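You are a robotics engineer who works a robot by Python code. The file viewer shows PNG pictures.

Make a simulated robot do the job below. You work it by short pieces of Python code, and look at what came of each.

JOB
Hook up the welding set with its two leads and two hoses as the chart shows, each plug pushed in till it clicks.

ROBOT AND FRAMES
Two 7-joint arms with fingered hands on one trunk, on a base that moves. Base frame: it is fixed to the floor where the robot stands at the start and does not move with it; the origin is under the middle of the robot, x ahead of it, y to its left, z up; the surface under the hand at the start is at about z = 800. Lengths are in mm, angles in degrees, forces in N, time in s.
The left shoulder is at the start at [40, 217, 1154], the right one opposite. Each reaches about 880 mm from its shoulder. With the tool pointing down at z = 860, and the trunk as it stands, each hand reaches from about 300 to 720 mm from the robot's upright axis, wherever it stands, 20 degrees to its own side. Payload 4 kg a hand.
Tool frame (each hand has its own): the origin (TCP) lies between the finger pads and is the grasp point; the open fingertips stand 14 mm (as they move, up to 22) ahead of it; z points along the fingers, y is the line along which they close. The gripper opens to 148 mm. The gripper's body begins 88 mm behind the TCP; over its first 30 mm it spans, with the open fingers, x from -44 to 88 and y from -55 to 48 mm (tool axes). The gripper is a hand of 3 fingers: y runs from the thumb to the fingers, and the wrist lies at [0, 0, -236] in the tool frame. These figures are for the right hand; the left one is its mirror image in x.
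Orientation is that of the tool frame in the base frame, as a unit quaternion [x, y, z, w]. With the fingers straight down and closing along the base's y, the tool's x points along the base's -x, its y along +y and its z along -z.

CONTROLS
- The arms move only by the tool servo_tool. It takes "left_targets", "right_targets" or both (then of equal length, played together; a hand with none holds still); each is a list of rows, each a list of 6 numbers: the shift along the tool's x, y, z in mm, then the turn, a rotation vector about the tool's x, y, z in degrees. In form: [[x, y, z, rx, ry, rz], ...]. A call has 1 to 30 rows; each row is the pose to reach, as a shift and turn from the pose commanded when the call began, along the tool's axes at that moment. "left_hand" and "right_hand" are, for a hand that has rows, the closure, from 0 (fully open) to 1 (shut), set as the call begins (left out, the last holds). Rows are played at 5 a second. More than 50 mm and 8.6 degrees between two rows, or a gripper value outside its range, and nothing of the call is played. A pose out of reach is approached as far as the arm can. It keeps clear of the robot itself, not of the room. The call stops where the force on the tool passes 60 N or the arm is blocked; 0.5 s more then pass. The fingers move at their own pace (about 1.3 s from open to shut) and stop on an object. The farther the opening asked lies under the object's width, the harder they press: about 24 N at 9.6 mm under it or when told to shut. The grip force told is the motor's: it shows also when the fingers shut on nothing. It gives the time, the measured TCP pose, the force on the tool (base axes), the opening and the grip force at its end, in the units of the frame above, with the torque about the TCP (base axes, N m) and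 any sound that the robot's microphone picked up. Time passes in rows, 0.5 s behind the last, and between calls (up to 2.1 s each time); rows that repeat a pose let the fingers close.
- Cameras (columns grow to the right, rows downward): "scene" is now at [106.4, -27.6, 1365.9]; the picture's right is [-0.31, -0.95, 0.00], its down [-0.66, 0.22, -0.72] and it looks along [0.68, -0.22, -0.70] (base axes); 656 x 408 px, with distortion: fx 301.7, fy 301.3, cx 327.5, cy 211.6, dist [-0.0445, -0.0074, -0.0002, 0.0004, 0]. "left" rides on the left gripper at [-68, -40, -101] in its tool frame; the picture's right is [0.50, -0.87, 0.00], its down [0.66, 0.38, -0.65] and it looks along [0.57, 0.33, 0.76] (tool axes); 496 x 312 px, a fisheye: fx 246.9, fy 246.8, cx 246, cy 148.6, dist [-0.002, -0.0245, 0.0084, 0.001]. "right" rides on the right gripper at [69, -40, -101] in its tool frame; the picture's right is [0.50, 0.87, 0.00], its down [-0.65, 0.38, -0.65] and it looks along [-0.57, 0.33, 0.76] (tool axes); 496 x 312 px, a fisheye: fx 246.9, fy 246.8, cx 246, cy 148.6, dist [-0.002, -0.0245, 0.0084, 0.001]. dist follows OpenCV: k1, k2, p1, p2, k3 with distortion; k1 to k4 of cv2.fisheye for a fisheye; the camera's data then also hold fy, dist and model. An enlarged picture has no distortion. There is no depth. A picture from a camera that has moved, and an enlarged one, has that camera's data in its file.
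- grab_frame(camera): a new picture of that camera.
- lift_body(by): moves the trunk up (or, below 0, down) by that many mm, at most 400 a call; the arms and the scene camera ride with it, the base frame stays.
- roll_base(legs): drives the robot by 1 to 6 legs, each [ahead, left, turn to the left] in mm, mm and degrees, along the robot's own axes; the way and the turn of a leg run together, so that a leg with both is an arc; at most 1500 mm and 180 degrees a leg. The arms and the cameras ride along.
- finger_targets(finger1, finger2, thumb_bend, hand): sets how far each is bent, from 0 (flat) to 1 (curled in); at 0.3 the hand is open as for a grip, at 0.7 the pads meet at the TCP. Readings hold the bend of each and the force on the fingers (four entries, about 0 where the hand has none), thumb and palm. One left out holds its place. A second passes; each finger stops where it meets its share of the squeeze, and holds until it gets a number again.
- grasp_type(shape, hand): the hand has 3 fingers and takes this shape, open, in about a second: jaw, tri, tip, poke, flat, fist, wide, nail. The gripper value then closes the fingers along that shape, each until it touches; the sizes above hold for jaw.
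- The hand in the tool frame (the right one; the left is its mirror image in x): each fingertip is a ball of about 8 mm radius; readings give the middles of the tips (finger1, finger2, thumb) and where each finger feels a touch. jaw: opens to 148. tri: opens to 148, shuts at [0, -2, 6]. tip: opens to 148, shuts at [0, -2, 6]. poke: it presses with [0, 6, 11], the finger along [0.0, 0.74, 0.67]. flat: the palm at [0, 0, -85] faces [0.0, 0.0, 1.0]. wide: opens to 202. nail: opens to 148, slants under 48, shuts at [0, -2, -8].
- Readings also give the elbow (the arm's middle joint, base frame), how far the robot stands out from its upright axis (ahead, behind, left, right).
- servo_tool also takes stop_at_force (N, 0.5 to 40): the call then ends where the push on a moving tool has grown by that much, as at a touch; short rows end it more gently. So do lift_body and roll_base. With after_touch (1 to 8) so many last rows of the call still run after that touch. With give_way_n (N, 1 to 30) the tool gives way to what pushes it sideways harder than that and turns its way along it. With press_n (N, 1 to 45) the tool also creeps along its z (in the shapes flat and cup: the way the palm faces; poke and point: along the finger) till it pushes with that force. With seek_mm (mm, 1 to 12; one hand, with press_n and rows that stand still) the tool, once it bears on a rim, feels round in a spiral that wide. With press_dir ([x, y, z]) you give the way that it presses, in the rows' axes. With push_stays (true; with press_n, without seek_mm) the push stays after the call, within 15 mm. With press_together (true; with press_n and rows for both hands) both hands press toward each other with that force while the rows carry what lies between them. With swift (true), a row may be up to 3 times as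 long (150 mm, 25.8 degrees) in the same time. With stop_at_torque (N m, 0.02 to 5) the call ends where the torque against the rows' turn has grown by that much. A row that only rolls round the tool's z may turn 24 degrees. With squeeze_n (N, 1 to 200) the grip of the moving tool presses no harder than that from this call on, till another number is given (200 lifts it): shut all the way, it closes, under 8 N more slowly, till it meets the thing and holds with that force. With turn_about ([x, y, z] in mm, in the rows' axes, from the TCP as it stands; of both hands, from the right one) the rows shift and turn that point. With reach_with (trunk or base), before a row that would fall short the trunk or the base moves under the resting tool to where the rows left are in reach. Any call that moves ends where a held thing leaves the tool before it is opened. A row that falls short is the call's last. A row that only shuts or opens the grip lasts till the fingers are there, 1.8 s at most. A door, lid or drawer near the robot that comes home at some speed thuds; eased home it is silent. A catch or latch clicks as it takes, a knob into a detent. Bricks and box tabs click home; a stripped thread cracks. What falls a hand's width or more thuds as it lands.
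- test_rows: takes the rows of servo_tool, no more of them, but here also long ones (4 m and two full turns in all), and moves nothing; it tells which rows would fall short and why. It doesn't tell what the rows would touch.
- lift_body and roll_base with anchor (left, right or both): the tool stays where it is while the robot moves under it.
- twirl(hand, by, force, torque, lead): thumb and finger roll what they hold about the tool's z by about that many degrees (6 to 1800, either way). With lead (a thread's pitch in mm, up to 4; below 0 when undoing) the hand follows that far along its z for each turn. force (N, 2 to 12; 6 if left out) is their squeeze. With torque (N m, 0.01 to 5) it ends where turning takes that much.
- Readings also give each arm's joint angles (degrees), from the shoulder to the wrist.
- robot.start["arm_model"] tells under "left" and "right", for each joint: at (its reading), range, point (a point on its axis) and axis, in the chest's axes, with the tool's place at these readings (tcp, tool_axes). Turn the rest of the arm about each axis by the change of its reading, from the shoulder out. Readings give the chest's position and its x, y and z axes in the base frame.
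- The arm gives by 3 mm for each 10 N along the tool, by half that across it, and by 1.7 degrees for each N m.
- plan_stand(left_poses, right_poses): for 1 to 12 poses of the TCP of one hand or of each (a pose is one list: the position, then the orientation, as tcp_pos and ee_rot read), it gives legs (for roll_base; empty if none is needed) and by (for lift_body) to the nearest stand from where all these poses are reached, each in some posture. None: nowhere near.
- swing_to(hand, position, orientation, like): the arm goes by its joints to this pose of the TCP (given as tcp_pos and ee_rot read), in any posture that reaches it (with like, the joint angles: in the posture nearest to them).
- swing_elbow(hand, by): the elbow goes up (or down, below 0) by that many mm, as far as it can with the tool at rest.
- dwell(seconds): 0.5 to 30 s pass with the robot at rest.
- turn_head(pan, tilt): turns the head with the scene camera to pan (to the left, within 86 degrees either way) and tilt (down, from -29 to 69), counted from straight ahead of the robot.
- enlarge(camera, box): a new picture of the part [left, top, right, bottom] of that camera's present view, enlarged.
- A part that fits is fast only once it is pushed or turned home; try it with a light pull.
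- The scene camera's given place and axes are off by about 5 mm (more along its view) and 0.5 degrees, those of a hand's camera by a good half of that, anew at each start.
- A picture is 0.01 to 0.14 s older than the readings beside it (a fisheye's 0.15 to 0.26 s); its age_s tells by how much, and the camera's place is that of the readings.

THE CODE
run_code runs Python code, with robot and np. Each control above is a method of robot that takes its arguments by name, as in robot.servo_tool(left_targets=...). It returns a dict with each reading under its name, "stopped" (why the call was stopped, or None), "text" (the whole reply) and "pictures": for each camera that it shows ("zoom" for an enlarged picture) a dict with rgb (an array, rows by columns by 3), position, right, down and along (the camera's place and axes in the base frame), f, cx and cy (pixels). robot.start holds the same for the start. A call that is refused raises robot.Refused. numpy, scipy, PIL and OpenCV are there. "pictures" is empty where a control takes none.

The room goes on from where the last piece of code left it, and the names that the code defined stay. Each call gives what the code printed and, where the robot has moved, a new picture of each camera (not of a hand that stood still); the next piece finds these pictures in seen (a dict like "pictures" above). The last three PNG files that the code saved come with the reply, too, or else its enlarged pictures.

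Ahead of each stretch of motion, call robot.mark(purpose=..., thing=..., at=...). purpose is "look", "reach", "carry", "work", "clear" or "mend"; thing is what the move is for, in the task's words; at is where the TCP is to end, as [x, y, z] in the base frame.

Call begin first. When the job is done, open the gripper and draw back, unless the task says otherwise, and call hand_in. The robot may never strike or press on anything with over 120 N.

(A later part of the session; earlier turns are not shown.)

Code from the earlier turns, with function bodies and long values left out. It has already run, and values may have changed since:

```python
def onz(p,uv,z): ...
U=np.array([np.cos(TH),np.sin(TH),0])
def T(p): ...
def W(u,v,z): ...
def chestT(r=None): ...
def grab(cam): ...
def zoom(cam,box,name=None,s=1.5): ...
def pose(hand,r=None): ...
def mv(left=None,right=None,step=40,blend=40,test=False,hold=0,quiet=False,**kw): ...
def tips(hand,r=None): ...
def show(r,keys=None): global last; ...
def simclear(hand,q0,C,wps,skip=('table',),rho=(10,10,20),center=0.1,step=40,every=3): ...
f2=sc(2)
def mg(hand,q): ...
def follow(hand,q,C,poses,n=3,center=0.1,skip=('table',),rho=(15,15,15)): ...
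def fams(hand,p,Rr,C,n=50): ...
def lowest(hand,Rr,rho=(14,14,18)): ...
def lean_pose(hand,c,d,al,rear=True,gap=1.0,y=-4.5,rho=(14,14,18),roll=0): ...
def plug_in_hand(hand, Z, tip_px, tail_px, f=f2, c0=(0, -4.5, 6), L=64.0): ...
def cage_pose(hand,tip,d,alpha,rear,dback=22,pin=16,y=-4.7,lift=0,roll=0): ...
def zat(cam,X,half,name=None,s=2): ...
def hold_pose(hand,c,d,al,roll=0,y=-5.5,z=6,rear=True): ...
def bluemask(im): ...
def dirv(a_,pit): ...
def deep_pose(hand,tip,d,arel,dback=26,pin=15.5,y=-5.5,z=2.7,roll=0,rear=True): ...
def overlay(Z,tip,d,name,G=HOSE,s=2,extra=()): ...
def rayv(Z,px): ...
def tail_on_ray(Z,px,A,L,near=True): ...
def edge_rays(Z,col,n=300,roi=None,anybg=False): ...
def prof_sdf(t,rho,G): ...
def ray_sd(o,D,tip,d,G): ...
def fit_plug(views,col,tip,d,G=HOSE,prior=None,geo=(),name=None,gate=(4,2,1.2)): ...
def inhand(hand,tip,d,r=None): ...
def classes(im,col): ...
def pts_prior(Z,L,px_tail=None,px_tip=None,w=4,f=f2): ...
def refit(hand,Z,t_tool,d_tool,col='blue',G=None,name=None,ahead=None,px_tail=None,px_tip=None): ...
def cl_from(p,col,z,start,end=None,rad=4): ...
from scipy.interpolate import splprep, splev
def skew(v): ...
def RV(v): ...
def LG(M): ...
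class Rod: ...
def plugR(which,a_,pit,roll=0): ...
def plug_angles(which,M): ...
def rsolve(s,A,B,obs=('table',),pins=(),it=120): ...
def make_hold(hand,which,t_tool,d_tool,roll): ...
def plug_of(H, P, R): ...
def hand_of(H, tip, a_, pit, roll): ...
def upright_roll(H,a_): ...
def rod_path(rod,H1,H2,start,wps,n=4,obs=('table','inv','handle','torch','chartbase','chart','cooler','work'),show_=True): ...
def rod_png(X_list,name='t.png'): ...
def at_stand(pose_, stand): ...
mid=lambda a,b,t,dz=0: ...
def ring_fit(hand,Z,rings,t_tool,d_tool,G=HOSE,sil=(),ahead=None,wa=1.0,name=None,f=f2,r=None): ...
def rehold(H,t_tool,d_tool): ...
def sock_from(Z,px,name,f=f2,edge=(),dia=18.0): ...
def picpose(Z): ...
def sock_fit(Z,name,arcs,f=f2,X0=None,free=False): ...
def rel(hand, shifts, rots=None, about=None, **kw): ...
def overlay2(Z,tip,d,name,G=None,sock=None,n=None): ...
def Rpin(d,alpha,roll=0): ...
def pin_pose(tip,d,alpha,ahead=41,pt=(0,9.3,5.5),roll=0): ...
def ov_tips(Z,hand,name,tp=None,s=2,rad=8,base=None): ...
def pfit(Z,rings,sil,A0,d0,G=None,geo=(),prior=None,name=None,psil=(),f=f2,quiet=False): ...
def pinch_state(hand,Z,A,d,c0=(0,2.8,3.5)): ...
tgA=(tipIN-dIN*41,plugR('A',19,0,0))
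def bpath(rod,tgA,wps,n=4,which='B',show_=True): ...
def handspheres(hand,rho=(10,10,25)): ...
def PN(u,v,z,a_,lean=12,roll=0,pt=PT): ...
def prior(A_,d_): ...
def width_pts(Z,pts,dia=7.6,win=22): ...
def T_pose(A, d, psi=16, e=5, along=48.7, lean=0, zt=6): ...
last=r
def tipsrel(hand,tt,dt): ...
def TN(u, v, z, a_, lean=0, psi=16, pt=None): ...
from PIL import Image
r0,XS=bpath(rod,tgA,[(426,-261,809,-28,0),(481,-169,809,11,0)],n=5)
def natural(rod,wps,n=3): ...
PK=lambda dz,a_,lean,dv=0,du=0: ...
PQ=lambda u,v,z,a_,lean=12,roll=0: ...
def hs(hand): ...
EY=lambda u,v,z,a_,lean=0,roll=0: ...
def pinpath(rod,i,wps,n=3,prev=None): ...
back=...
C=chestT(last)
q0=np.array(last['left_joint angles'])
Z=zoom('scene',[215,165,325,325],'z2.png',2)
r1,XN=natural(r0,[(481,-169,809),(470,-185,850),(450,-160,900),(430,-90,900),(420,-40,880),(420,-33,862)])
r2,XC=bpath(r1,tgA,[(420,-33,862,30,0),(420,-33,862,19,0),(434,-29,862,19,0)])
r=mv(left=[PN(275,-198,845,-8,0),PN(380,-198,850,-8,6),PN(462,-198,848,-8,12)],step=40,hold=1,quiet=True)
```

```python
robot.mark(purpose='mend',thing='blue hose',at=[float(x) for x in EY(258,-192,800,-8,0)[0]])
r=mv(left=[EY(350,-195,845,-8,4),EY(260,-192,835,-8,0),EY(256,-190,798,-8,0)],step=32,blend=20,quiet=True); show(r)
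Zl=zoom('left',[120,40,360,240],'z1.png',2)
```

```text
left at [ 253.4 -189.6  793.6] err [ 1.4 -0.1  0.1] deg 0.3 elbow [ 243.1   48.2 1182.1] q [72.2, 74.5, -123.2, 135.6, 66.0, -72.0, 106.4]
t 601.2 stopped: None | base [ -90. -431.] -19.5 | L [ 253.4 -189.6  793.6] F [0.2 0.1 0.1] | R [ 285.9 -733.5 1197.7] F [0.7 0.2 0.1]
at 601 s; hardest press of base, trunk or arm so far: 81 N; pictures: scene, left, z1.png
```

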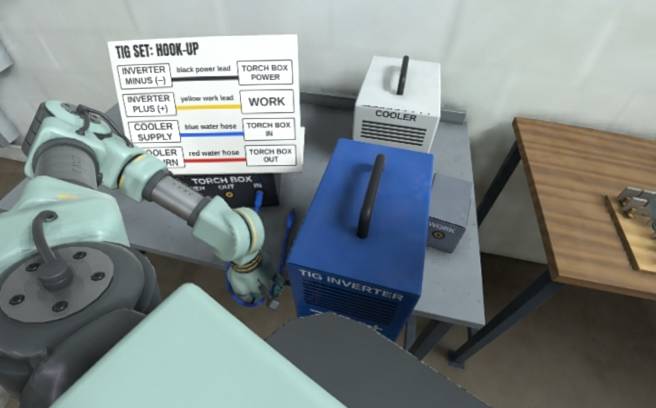

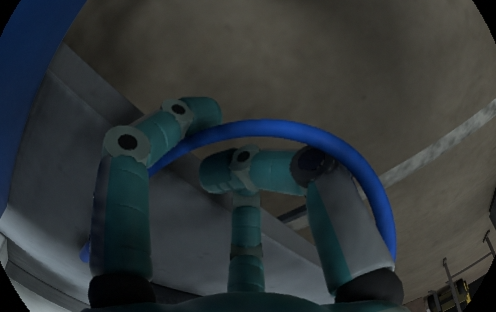

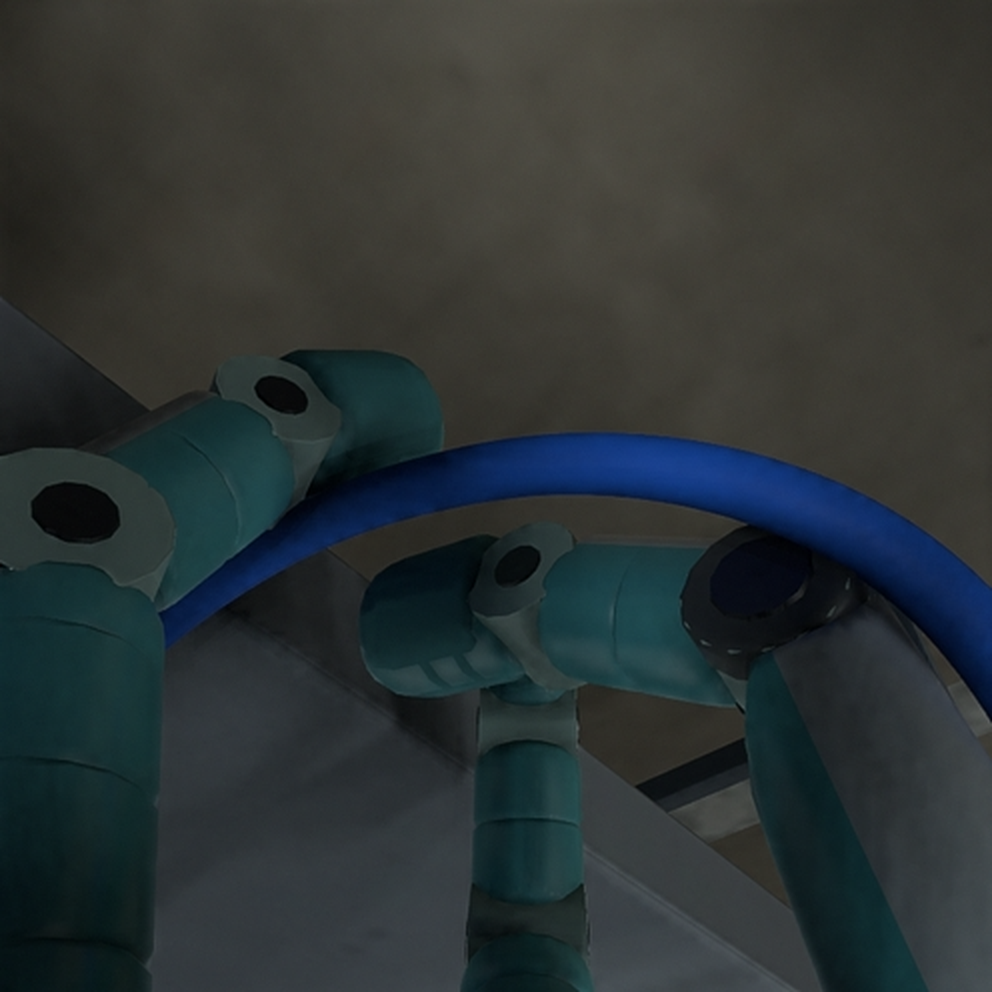

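```python
Z=zoom('scene',[210,225,310,325],'z2.png',2)
hs('left')
hp=width_pts(Zl,[(230,580),(400,487),(580,462),(760,495),(900,570)],dia=7.0,win=8)
Pw,Rw=pose('left',picpose(Zl))
for h_ in hp: print(Rw.inv().apply(W(*h_)-Pw))
```

```text
left bend [0.62, 0.62, 0.9] ff [0.0, 0.0, 0.0, 0.0, 0.1] tips [[-19.5, 11.8, 6.3], [20.1, 10.9, 6.2], [0.2, 18.3, -17.6]] touch None force [0.2 0.1 0.1] tq [-15.6  16.1   0. ]
(np.int64(234), np.int64(577)) w 36.2 [ 323. -197.  771.]
(np.int64(407), np.int64(493)) w 48.5 [ 264. -203.  797.]
(np.int64(572), np.int64(463)) w 63.0 [ 234. -205.  817.]
(np.int64(761), np.int64(490)) w 68.9 [ 218. -194.  824.]
(np.int64(907), np.int64(562)) w 69.4 [ 209. -179.  827.]
[ 2.3 69.2 23.3]
[-12.3  12.2  -2.7]
[-18.2 -17.7 -23.4]
[ -9.8 -35.2 -30.3]
[  4.6 -45.4 -33.3]
at 601 s; hardest press of base, trunk or arm so far: 81 N; pictures: z2.png
```

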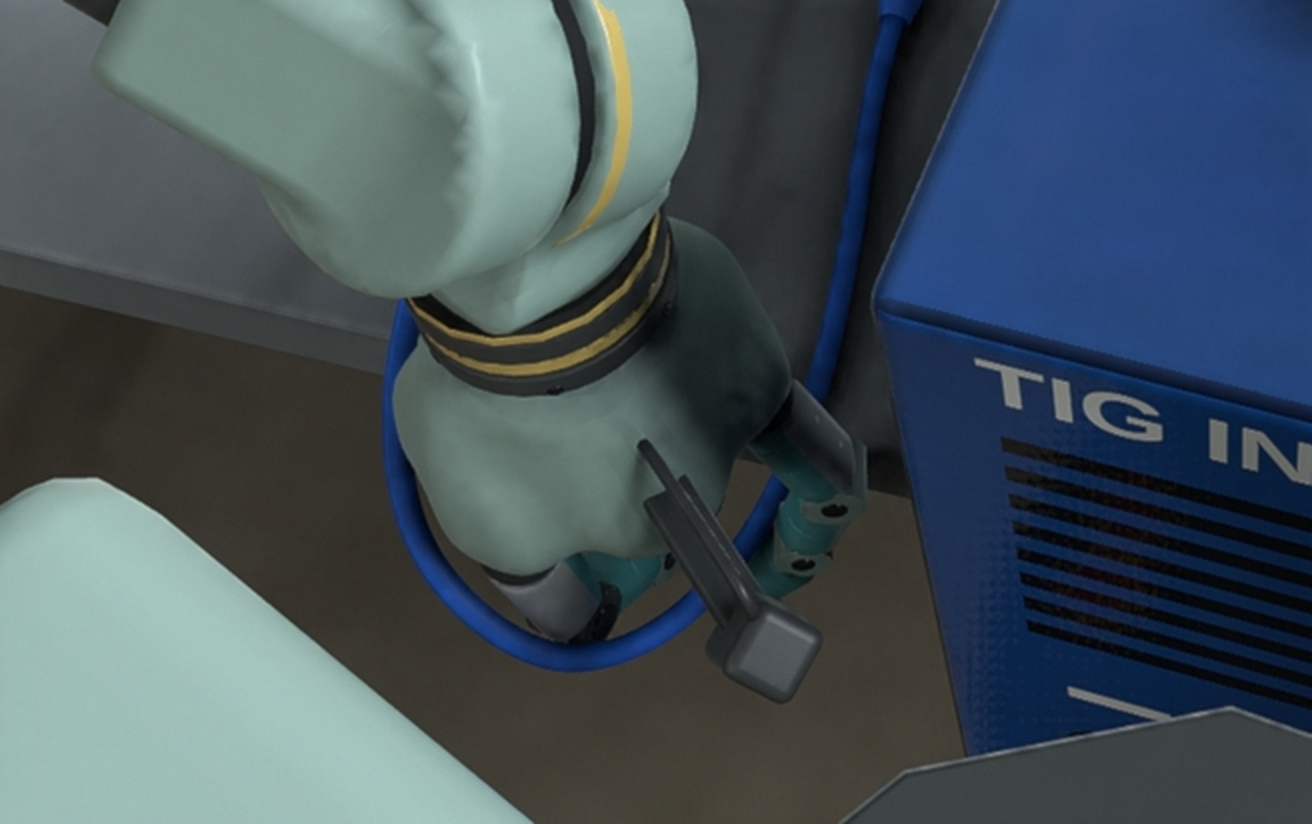

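```python
r=robot.finger_targets(finger1=0.5,finger2=0.55,hand='left'); show(r)
r=rel('left',[W(2,-4,12),W(10,-6,26),W(22,-6,45),W(30,-6,60)])
Z=zoom('scene',[215,165,325,325],'z2.png',2)
```

```text
t 602.4 stopped: None | base [ -90. -431.] -19.5 | L [ 253.7 -189.6  793.7] F [ 0.9  0.1 -0.1] | R [ 285.9 -733.6 1197.7] F [ 0.2 -0.3 -0.5]
moved [ 2.9 -1.6 13. ] | stopped in row 3 (left hand): the held thing left the tool; the commanded pose is now the measured one | heard None | F [ 0.7  0.4 -0.6]
   left bend [0.5, 0.55, 0.91] ff [0.0, 0.0, 0.0, 0.1, 0.0] tips [[-38.7, 21.2, 5.8], [31.3, 18.3, 5.5], [0.9, 19.1, -24.4]] touch None force [ 0.7  0.4 -0.6] tq [-21.6  35.1 -10. ]
at 604 s; hardest press of base, trunk or arm so far: 81 N; pictures: scene, left, z2.png
```

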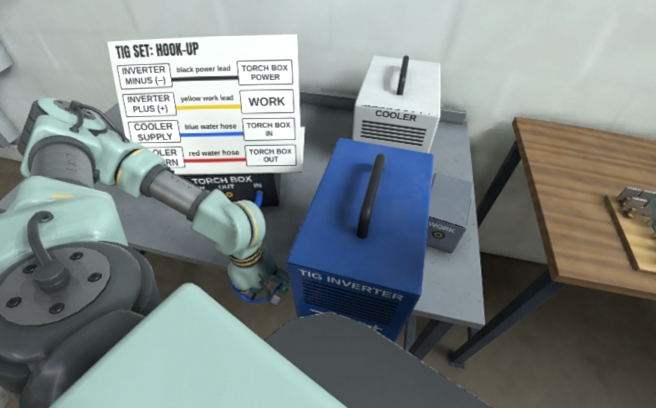

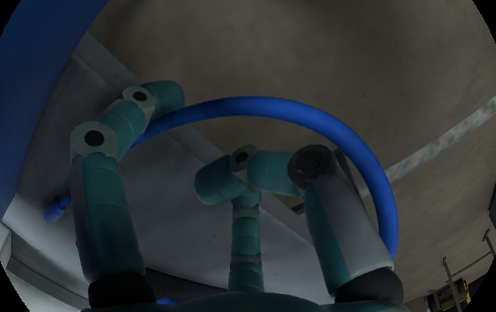

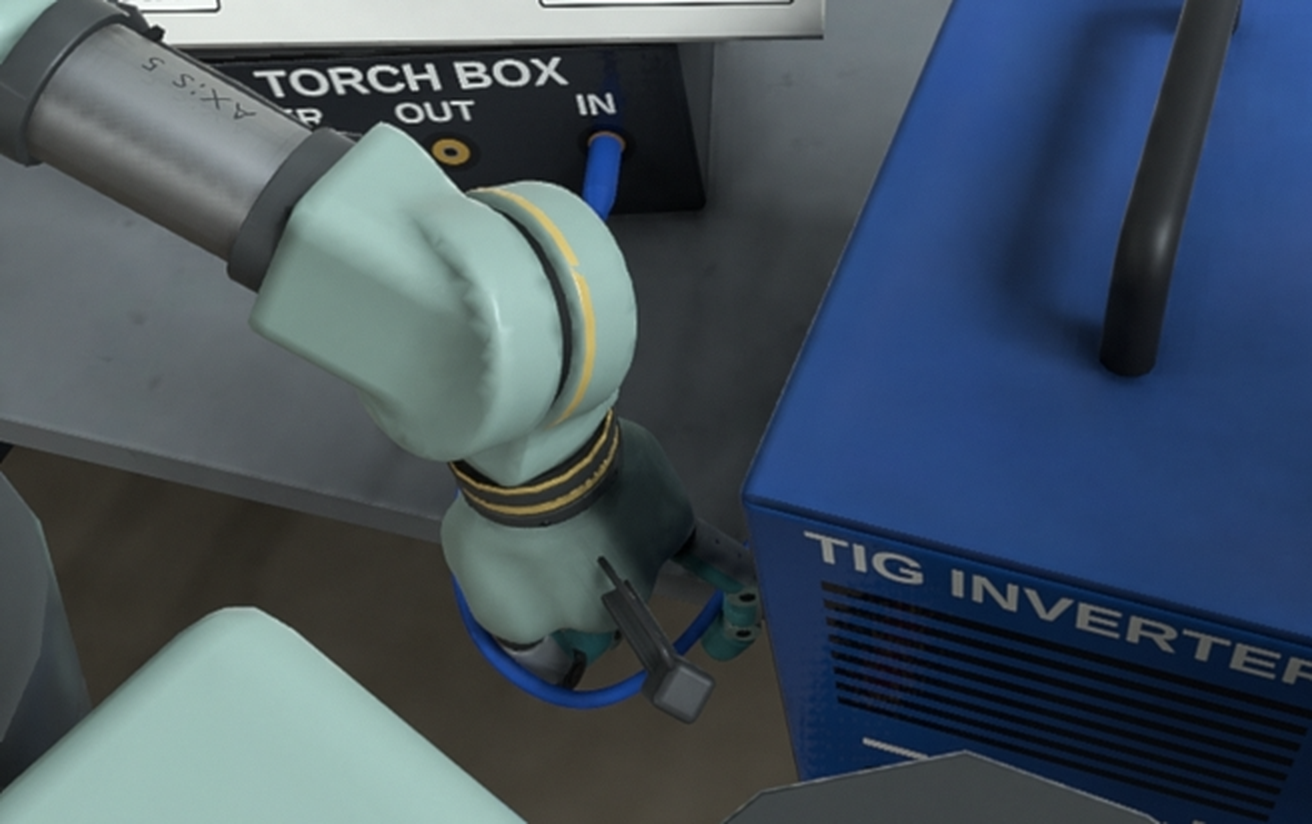

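```python
P,R=pose('left'); f1=tips('left')[0]
r=rel('left',[W(4,8,12),W(10,18,24),W(14,26,30)],rots=[U*-5,U*-11,U*-16],about=f1)
r=robot.finger_targets(finger1=0.28,finger2=0.6,hand='left'); show(r); hs('left')
Z=zoom('scene',[215,165,325,325],'z2.png',2)
```

```text
moved [ 6.6 14.9 14.5] | stopped in row 3 (left hand): the held thing left the tool; the commanded pose is now the measured one | heard None | F [ 0.9 -0.2 -1. ]
   left bend [0.5, 0.55, 0.92] ff [0.0, 0.0, 0.1, 0.0, 0.0] tips [[-38.7, 21.2, 5.8], [31.3, 18.3, 5.5], [-0.5, 19.3, -22.2]] touch None force [ 0.9 -0.2 -1. ] tq [ 50.7   5.5 -10. ]
t 606.6 stopped: None | base [ -90. -431.] -19.5 | L [ 263.6 -176.3  820.6] F [ 0.8 -0.7  0.7] | R [ 288.  -734.5 1197.4] F [1.2 0.3 0.2]
   left bend [0.33, 0.6, 0.91] ff [0.1, 0.0, 0.1, 0.0, 0.0] tips [[-65.8, 38.7, 6.5], [23.0, 13.1, 6.1], [0.0, 18.7, -23.0]] touch None force [ 0.8 -0.7  0.7] tq [  9.  -28.6  30. ]
at 607 s; hardest press of base, trunk or arm so far: 81 N; pictures: scene, left, z2.png
```

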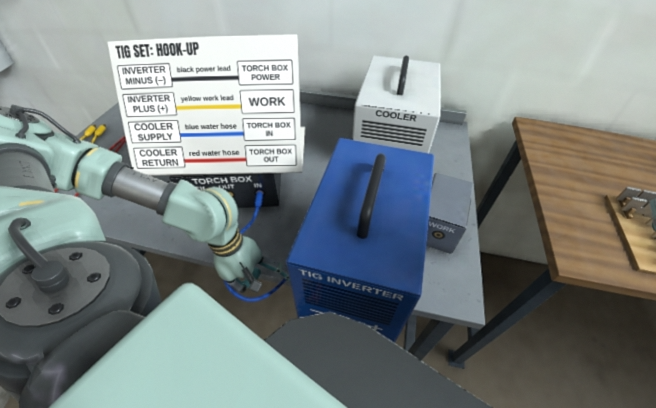

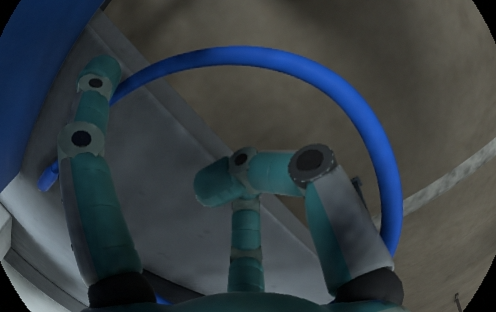

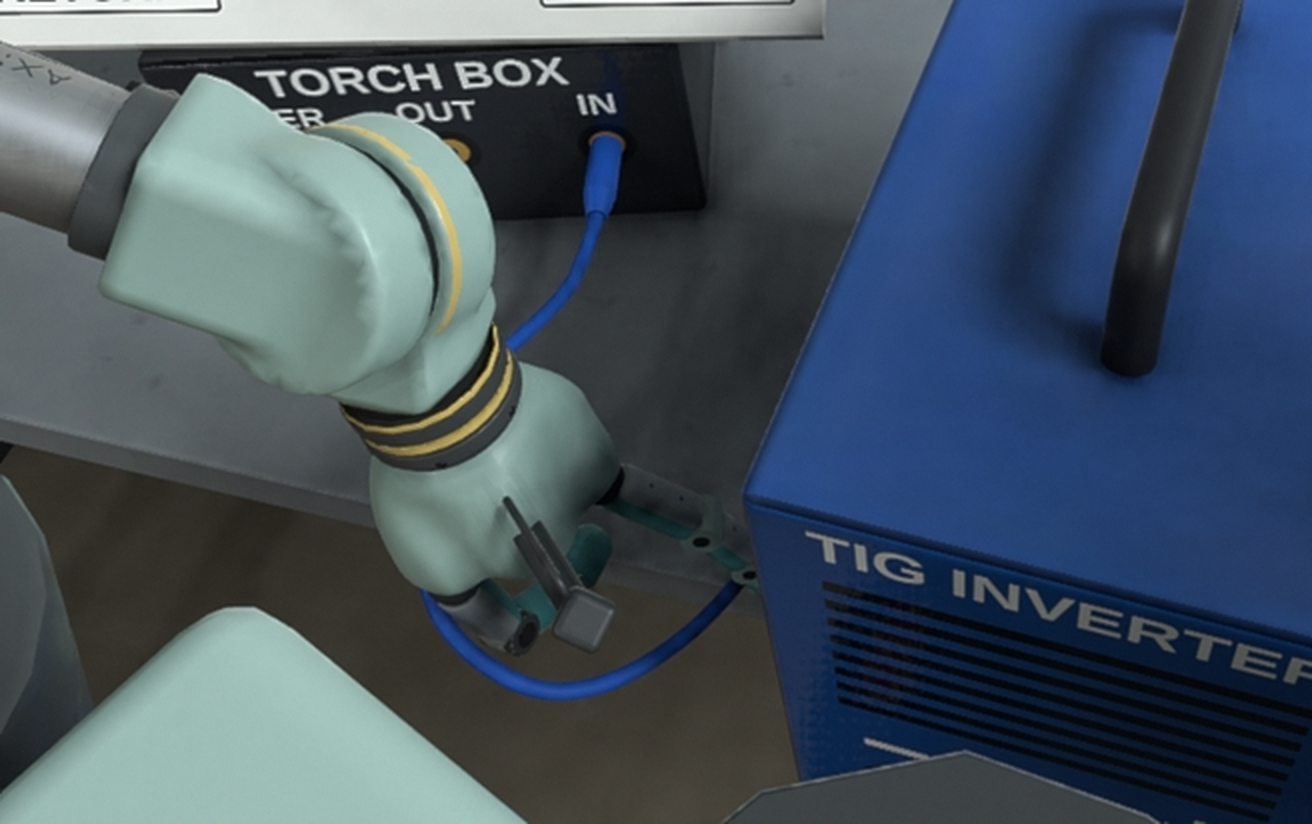

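```python
Zl=zoom('left',[55,40,165,150],'z1.png',2)
ov_tips(Zl,'left','z3.png')
print(last['text'][:900])
```

```text
time_s: 606.6
left_tcp_pos: [198.4, -247.4, 820.6]
left_ee_rot: [0.843, 0.532, -0.062, 0.052]
left_contact_force: [0.6, -0.9, 0.7]
left_mean force: [-0.37, -0.21, 0.0]
left_torque: [0.0, -0.03, 0.03]
left_grip_width: 59.6
left_grip_force: 0.0
left_shape: fingers
left_bend: [0.33, 0.6, 0.91]
left_finger forces: [0.1, 0.0, 0.1, 0.0, 0.0, 0.0]
left_fingertips: [[-65.8, 38.7, 6.5], [23.0, 13.1, 6.1], [0.0, 18.7, -23.0]]
left_joint angles: [74.5, 86.0, -119.8, 134.3, 72.4, -59.7, 85.1]
left_elbow: [204.8, 24.2, 1205.6]
right_tcp_pos: [53.8, -787.1, 1197.4]
right_ee_rot: [0.596, 0.781, -0.068, 0.174]
right_contact_force: [1.2, -0.1, 0.2]
right_mean force: [0.02, 0.03, -0.11]
right_torque: [-0.01, 0.02, -0.04]
right_grip_width: 0.1
right_grip_force: 16.2
right_shape: jaw
right_bend: [0.71, 0.71, 0.7]
right_finger forces: [0.0, 0.1, 0.0, 0.0, 0.0, 0.1]
right_fingertips: [[4.7, 2.4, 5.9], [-4.6,
at 607 s; hardest press of base, trunk or arm so far: 81 N; pictures: z1.png, z3.png
```

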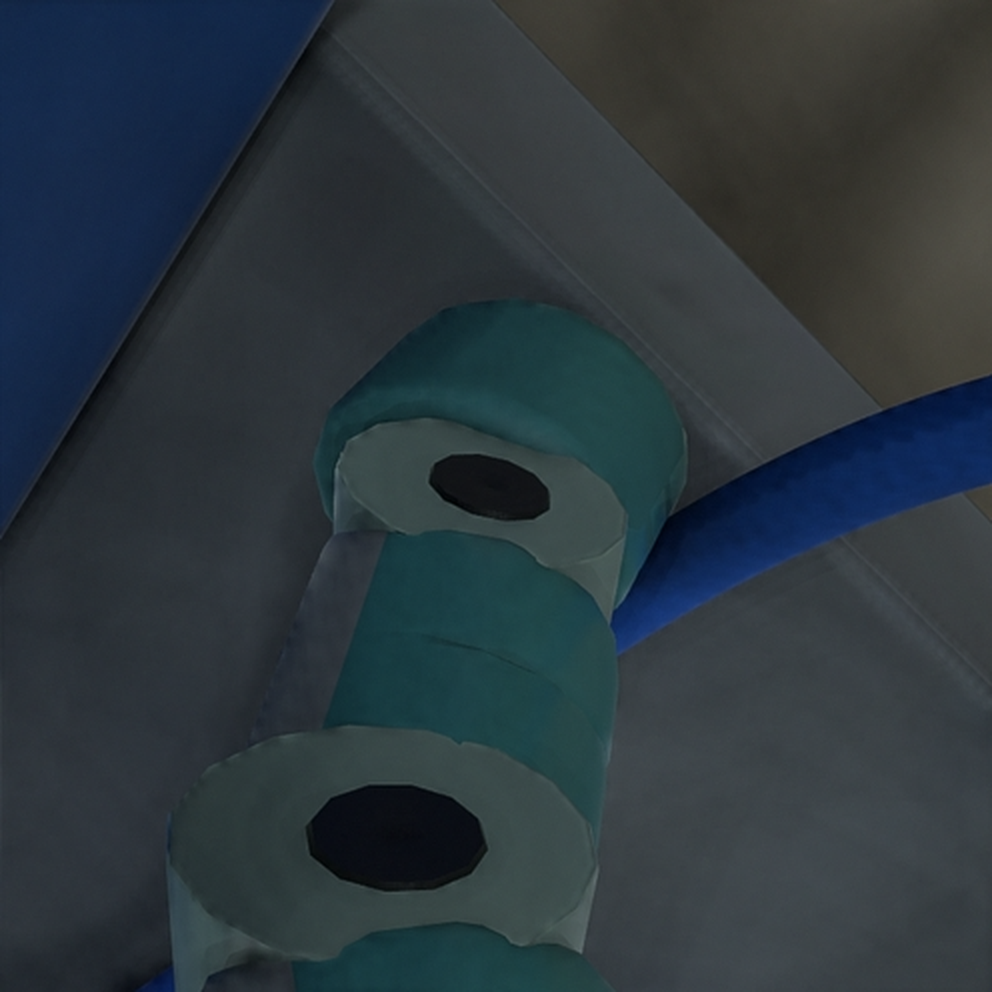

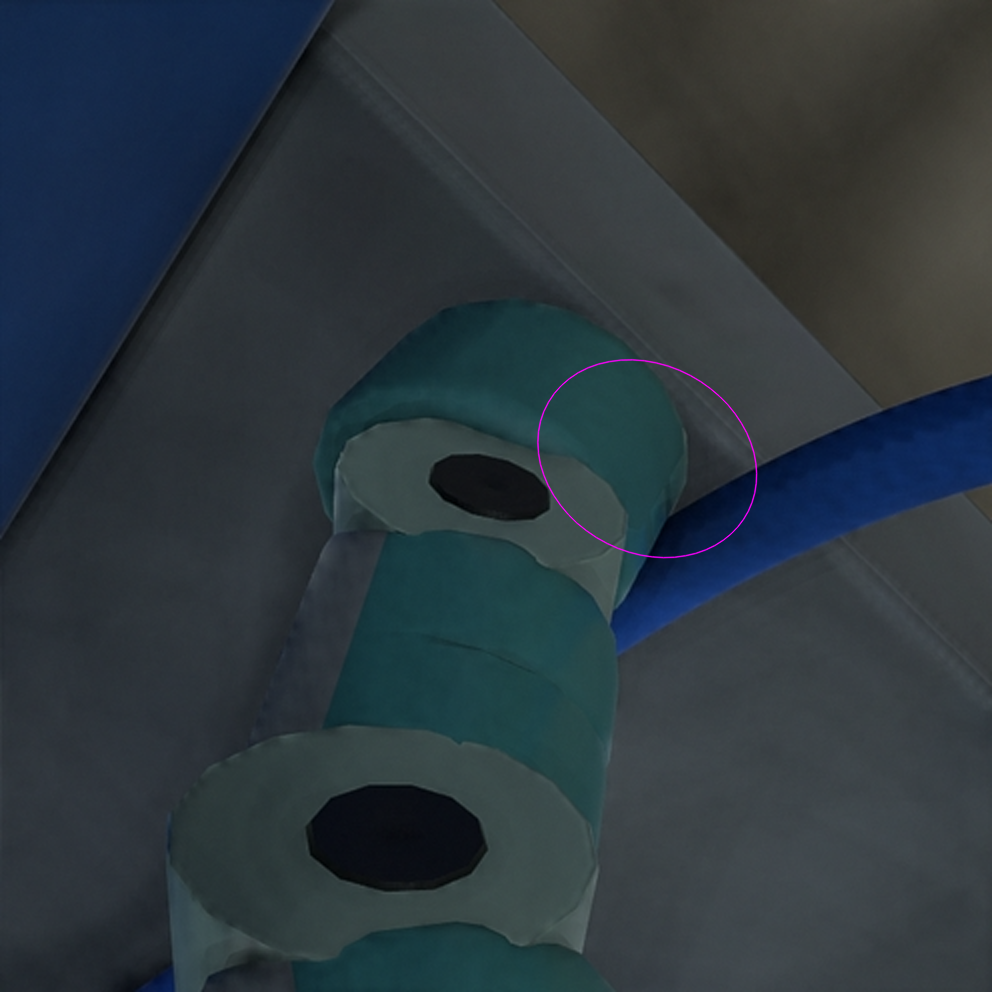

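```python
Zp=zoom('left',[20,140,100,220],'z1.png',2)
Zw=zoom('left',[60,10,440,300],'z2.png',2)
print([T(t) for t in tips('left')])
Z=zoom('scene',[205,180,305,320],'z3.png',2)
```

```text
[array([ 292.8, -247. ,  825.5]), array([ 279.8, -156.6,  811.2]), array([ 282.1, -175.1,  843.7])]
at 607 s; hardest press of base, trunk or arm so far: 81 N; pictures: z1.png, z2.png, z3.png
```

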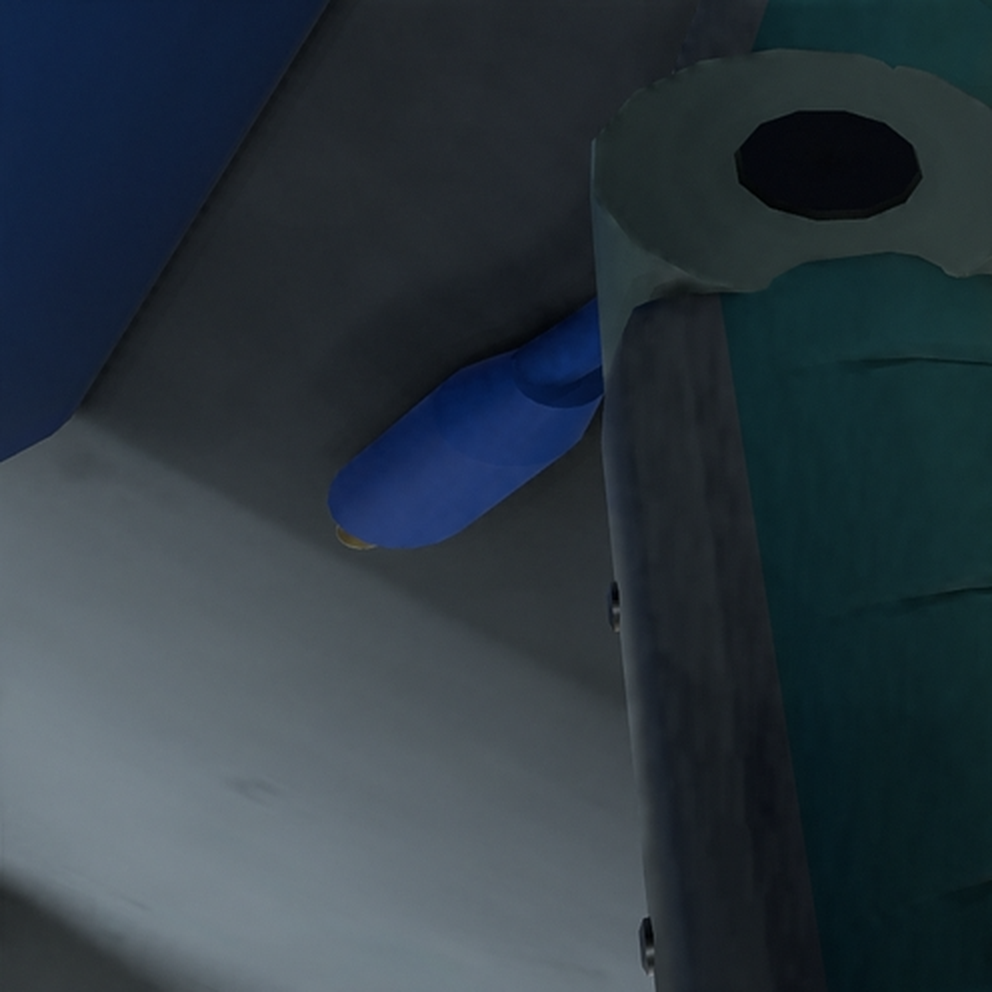

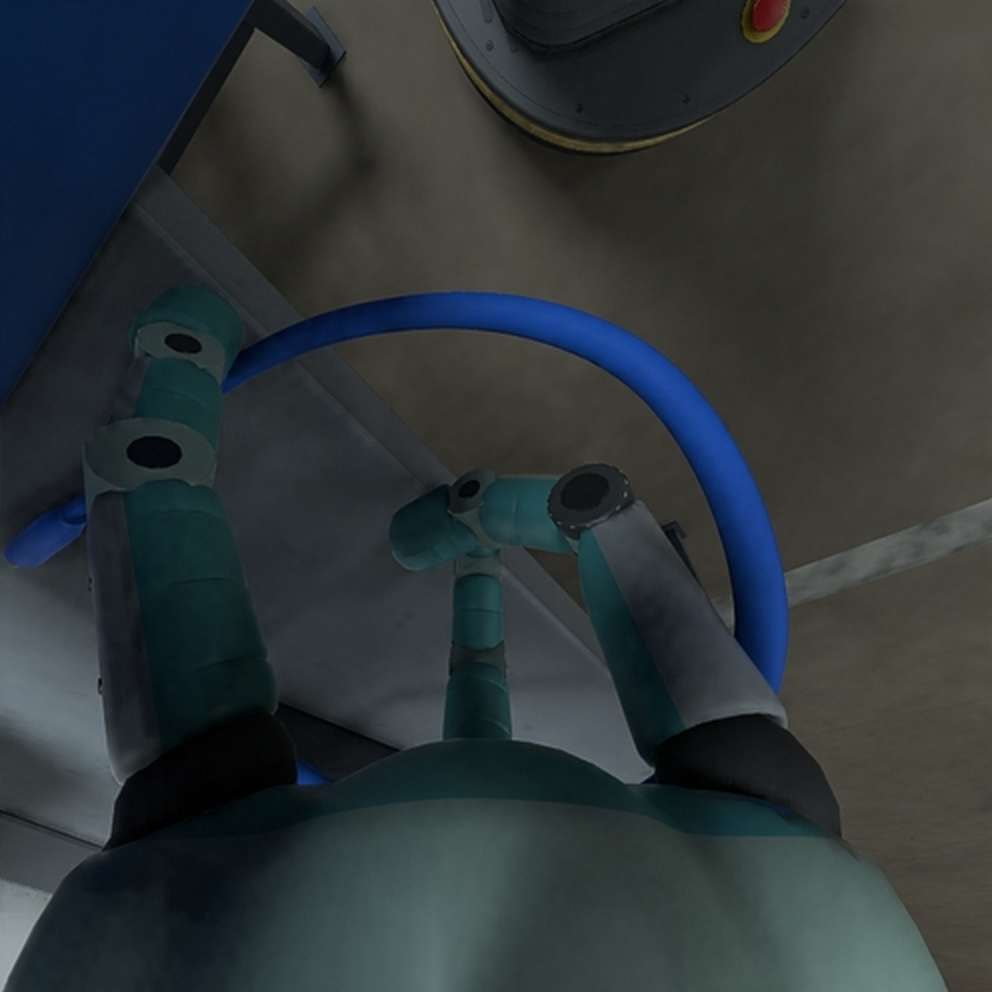

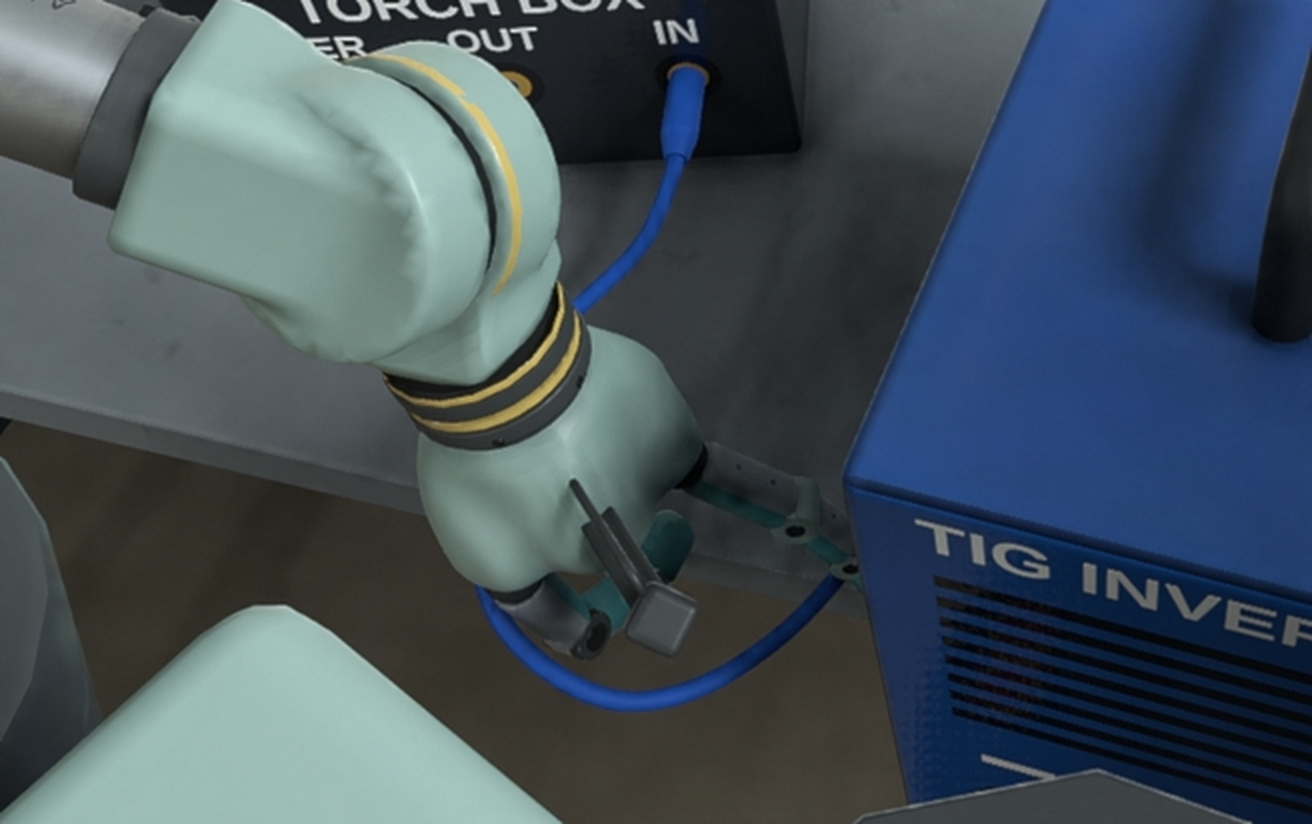

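```python
print('plug tail',T(onz(Zp,f2(558,372),807)),'face',T(onz(Zp,f2(385,503),811)))
hp=width_pts(Zw,[(270,352),(360,320),(470,310),(600,345),(700,440),(755,570)],dia=7.3,win=6)
print('scene A leg',[T(onz(Z,f2(*p_),z)).round() for p_,z in (((678,160),860),((655,220),858),((620,270),856),((582,305),853))])
hp=width_pts(Z,[(500,622),(560,680),(640,701),(740,668),(820,595)],dia=7.3,win=6) if False else None
def near(px,pts):
    o,v_=rayv(Z,f2(*px)); best=None
    for q_ in pts:
        o2,v2=rayv(Zw,f2(*q_)); A_=np.c_[v_,-v2]; t=np.linalg.lstsq(A_,o2-o,rcond=None)[0]; a=o+v_*t[0]; b=o2+v2*t[1]; e=np.linalg.norm(a-b)
        if best is None or e<best[0]: best=(e,T((a+b)/2),q_)
    return best
cv_=np.array([(232,375),(270,352),(360,320),(470,310),(540,320),(600,345),(650,385),(700,440),(735,505),(755,570),(763,640)],float)
tck,_=splprep(cv_.T,s=5); pts=np.array(splev(np.linspace(0,1,200),tck)).T
for px in [(500,622),(560,680),(640,701),(740,668),(820,595)]: print(px,near(px,pts))
```

```text
plug tail [ 439.3 -246.8  807. ] face [ 483.7 -250.6  811. ]
(np.int64(275), np.int64(350)) w 28.6 [ 286. -236.  825.]
(np.int64(361), np.int64(320)) w 32.2 [ 257. -226.  833.]
(np.int64(464), np.int64(309)) w 39.0 [ 232. -214.  848.]
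(np.int64(595), np.int64(339)) w 44.1 [ 215. -198.  857.]
(np.int64(701), np.int64(434)) w 50.2 [ 209. -179.  869.]
(np.int64(758), np.int64(575)) w 52.6 [ 213. -158.  880.]
scene A leg [array([ 446., -115.,  860.]), array([ 414., -119.,  858.]), array([ 387., -114.,  856.]), array([ 368., -105.,  853.])]
(500, 622) (np.float64(0.1705877956319092), array([ 169.8, -212. , 1012.5]), array([335.4, 326.3]))
(560, 680) (np.float64(0.03917461823042465), array([ 209.6, -172.9,  869.3]), array([714.2, 463.6]))
(640, 701) (np.float64(0.042193013031376556), array([ 216. , -196.3,  852.3]), array([592.1, 341.4]))
(740, 668) (np.float64(0.06052372145174047), array([ 243.8, -219.4,  834.6]), array([419.5, 310.2]))
(820, 595) (np.float64(0.21621785594886928), array([ 214.3, -280.5,  979.7]), array([753.5, 562.7]))
at 607 s; hardest press of base, trunk or arm so far: 81 N; pictures: none, as the robot has not moved
```

```python
def mvgo(tries=4,**kw):
    for k in range(tries):
        r=mv(quiet=True,**kw)
        if not r['stopped'] or 'left the tool' not in r['stopped']: break
        print('  (',r['stopped'][:60],')'); kw={**kw,**{h:kw[h][-1:] for h in ('left','right') if h in kw}}
    show(r); return r
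P,R=pose('left')
r=mvgo(left=[(P+W(22,-10,40),R)],step=20)
r=mvgo(left=[PN(330,-190,935,-8,0)],step=30)
Z=zoom('scene',[215,165,325,325],'z2.png',2)
```

```text
left at [ 285.1 -186.1  861.3] err [-0.5  0.2  0.7] deg 0.2 elbow [ 187.8   85.5 1212.3] q [80.1, 86.8, -114.3, 135.7, 85.4, -68.4, 83.7]
t 608.3 stopped: None | base [ -90. -431.] -19.5 | L [ 285.1 -186.1  861.3] F [ 0.6  0.4 -0.7] | R [ 288.  -734.6 1197.4] F [0.1 1.2 0.1]
left at [ 305.7 -186.8  900.8] err [-21.3   2.8 -37.7] deg 4.5 elbow [ 201.2   77.1 1220.7] q [85.2, 84.6, -108.2, 136.7, 97.6, -83.5, 90.2]
  ( stopped in row 5 (left hand): the held thing left the tool;  )
left at [ 328.4 -189.9  940.7] err [ 1.4 -0.4  2.2] deg 0.1 elbow [ 223.2   65.6 1231.8] q [91.1, 81.1, -104.7, 135.4, 109.1, -96.1, 96.1]
t 610.5 stopped: None | base [ -90. -431.] -19.5 | L [ 328.4 -189.9  940.7] F [-0.4  0.7  1.1] | R [ 286.3 -735.  1197.5] F [ 0.5 -0.4  0.3]
at 610 s; hardest press of base, trunk or arm so far: 81 N; pictures: scene, left, z2.png
```

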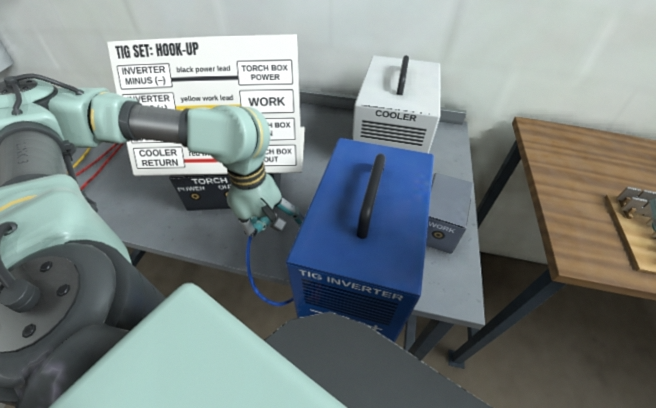

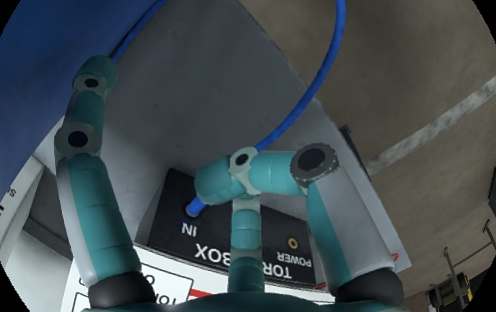

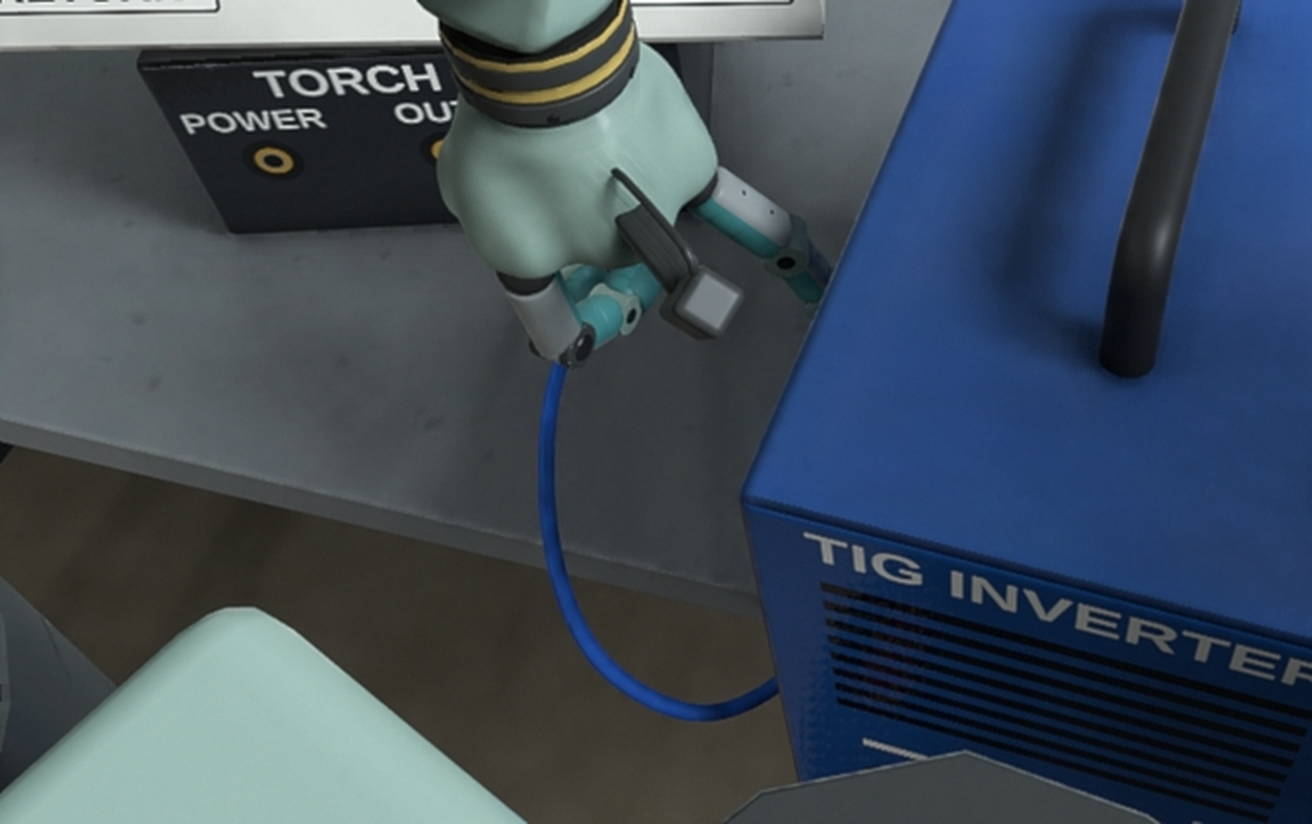

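```python
import inspect
S=grab('scene'); Lp=grab('left')
Image.fromarray(S['rgb']).resize((1312,816),Image.LANCZOS).save('s.png')
Image.fromarray(Lp['rgb']).resize((1240,780),Image.LANCZOS).save('l.png')
```

```text
at 610 s; hardest press of base, trunk or arm so far: 81 N; pictures: s.png, l.png
```

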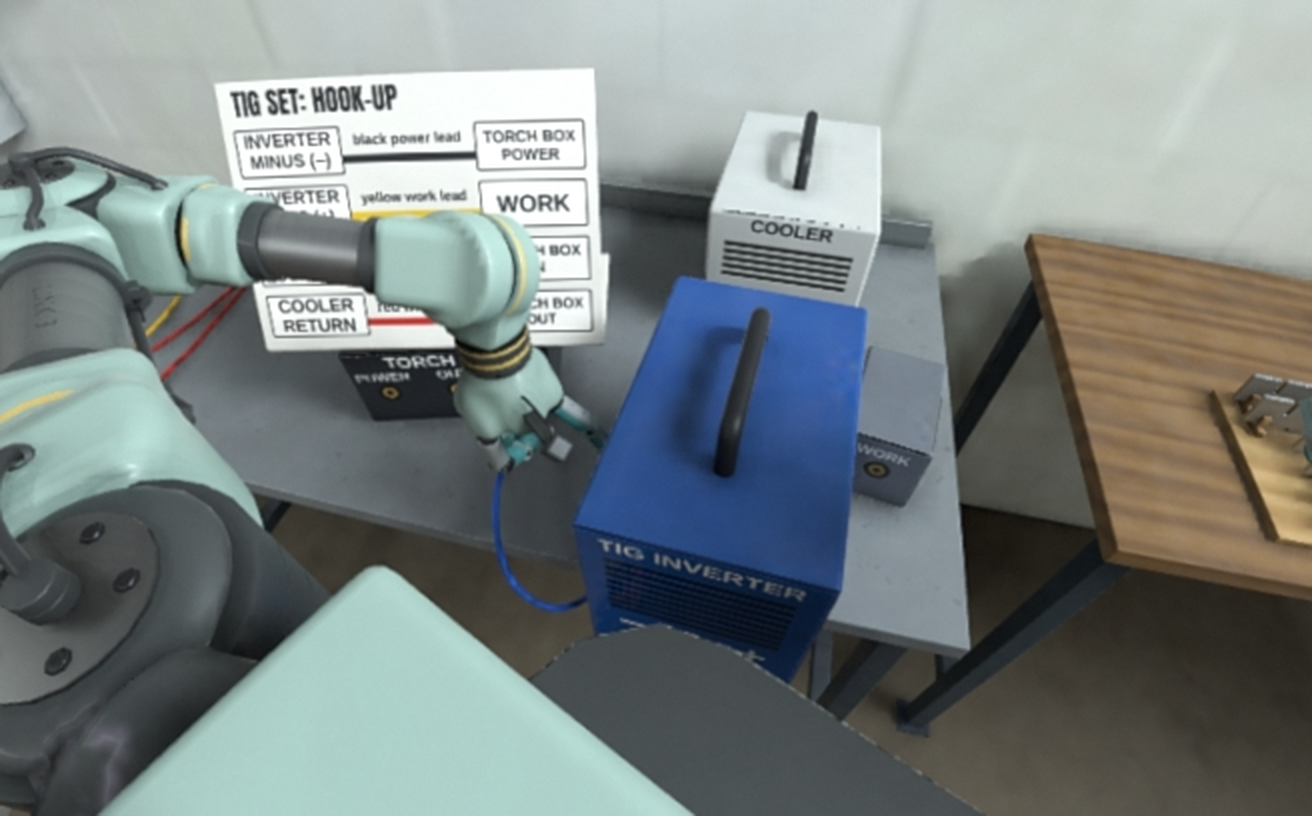

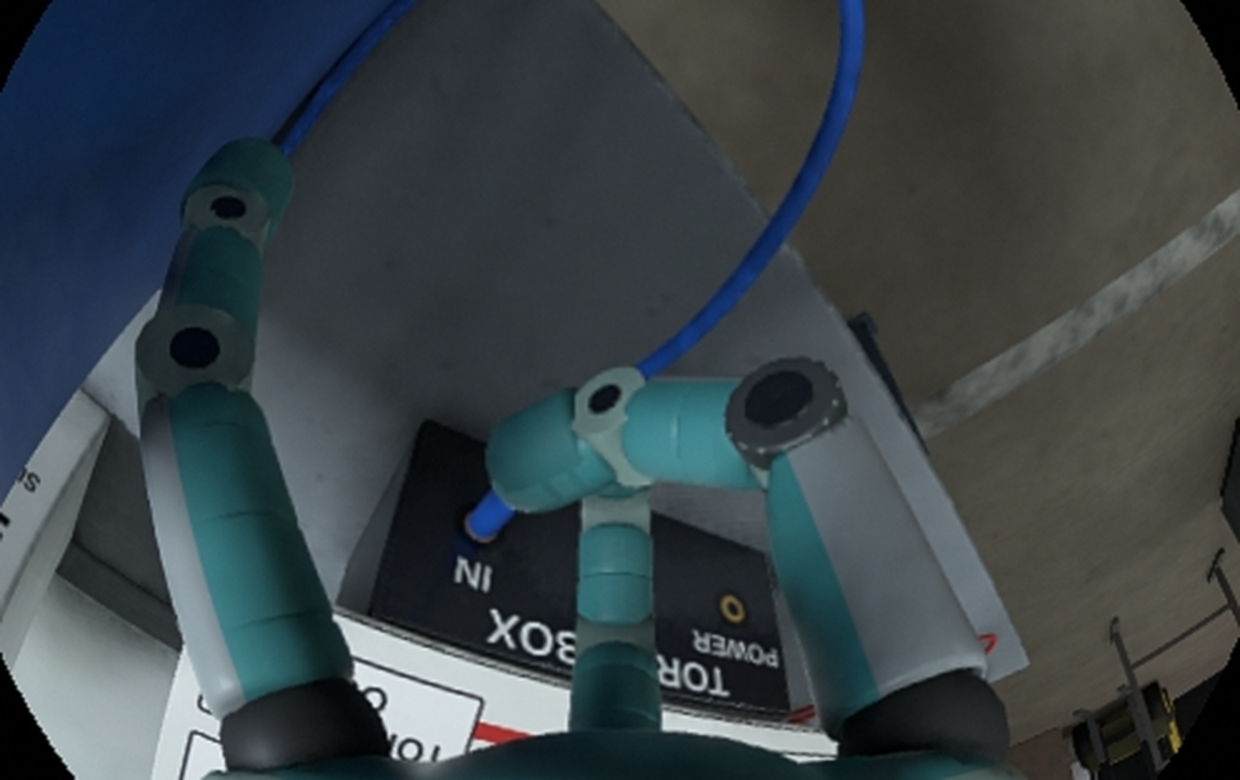

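```python
robot.mark(purpose='reach',thing='blue hose plug',at=[float(x) for x in W(440,-230,830)])
r=robot.finger_targets(finger1=0.62,finger2=0.62,hand='left'); show(r); hs('left')
Lp=grab('left'); Image.fromarray(Lp['rgb']).resize((1240,780),Image.LANCZOS).save('l.png')
Z=zoom('left',[40,20,200,180],'z.png',2)
```

```text
t 611.9 stopped: None | base [ -90. -431.] -19.5 | L [ 328.4 -190.   940.5] F [0.1 0.  0.2] | R [ 286.4 -735.  1197.5] F [ 0.3 -0.  -1. ]
   left bend [0.59, 0.62, 0.89] ff [0.1, 0.1, 0.1, 0.1, 0.0] tips [[-24.2, 14.0, 9.7], [19.7, 10.8, 5.8], [0.1, 19.1, -22.7]] touch None force [0.1 0.  0.2] tq [-16.1 -15.6 -40. ]
at 612 s; hardest press of base, trunk or arm so far: 81 N; pictures: scene, left, l.png, z.png
```

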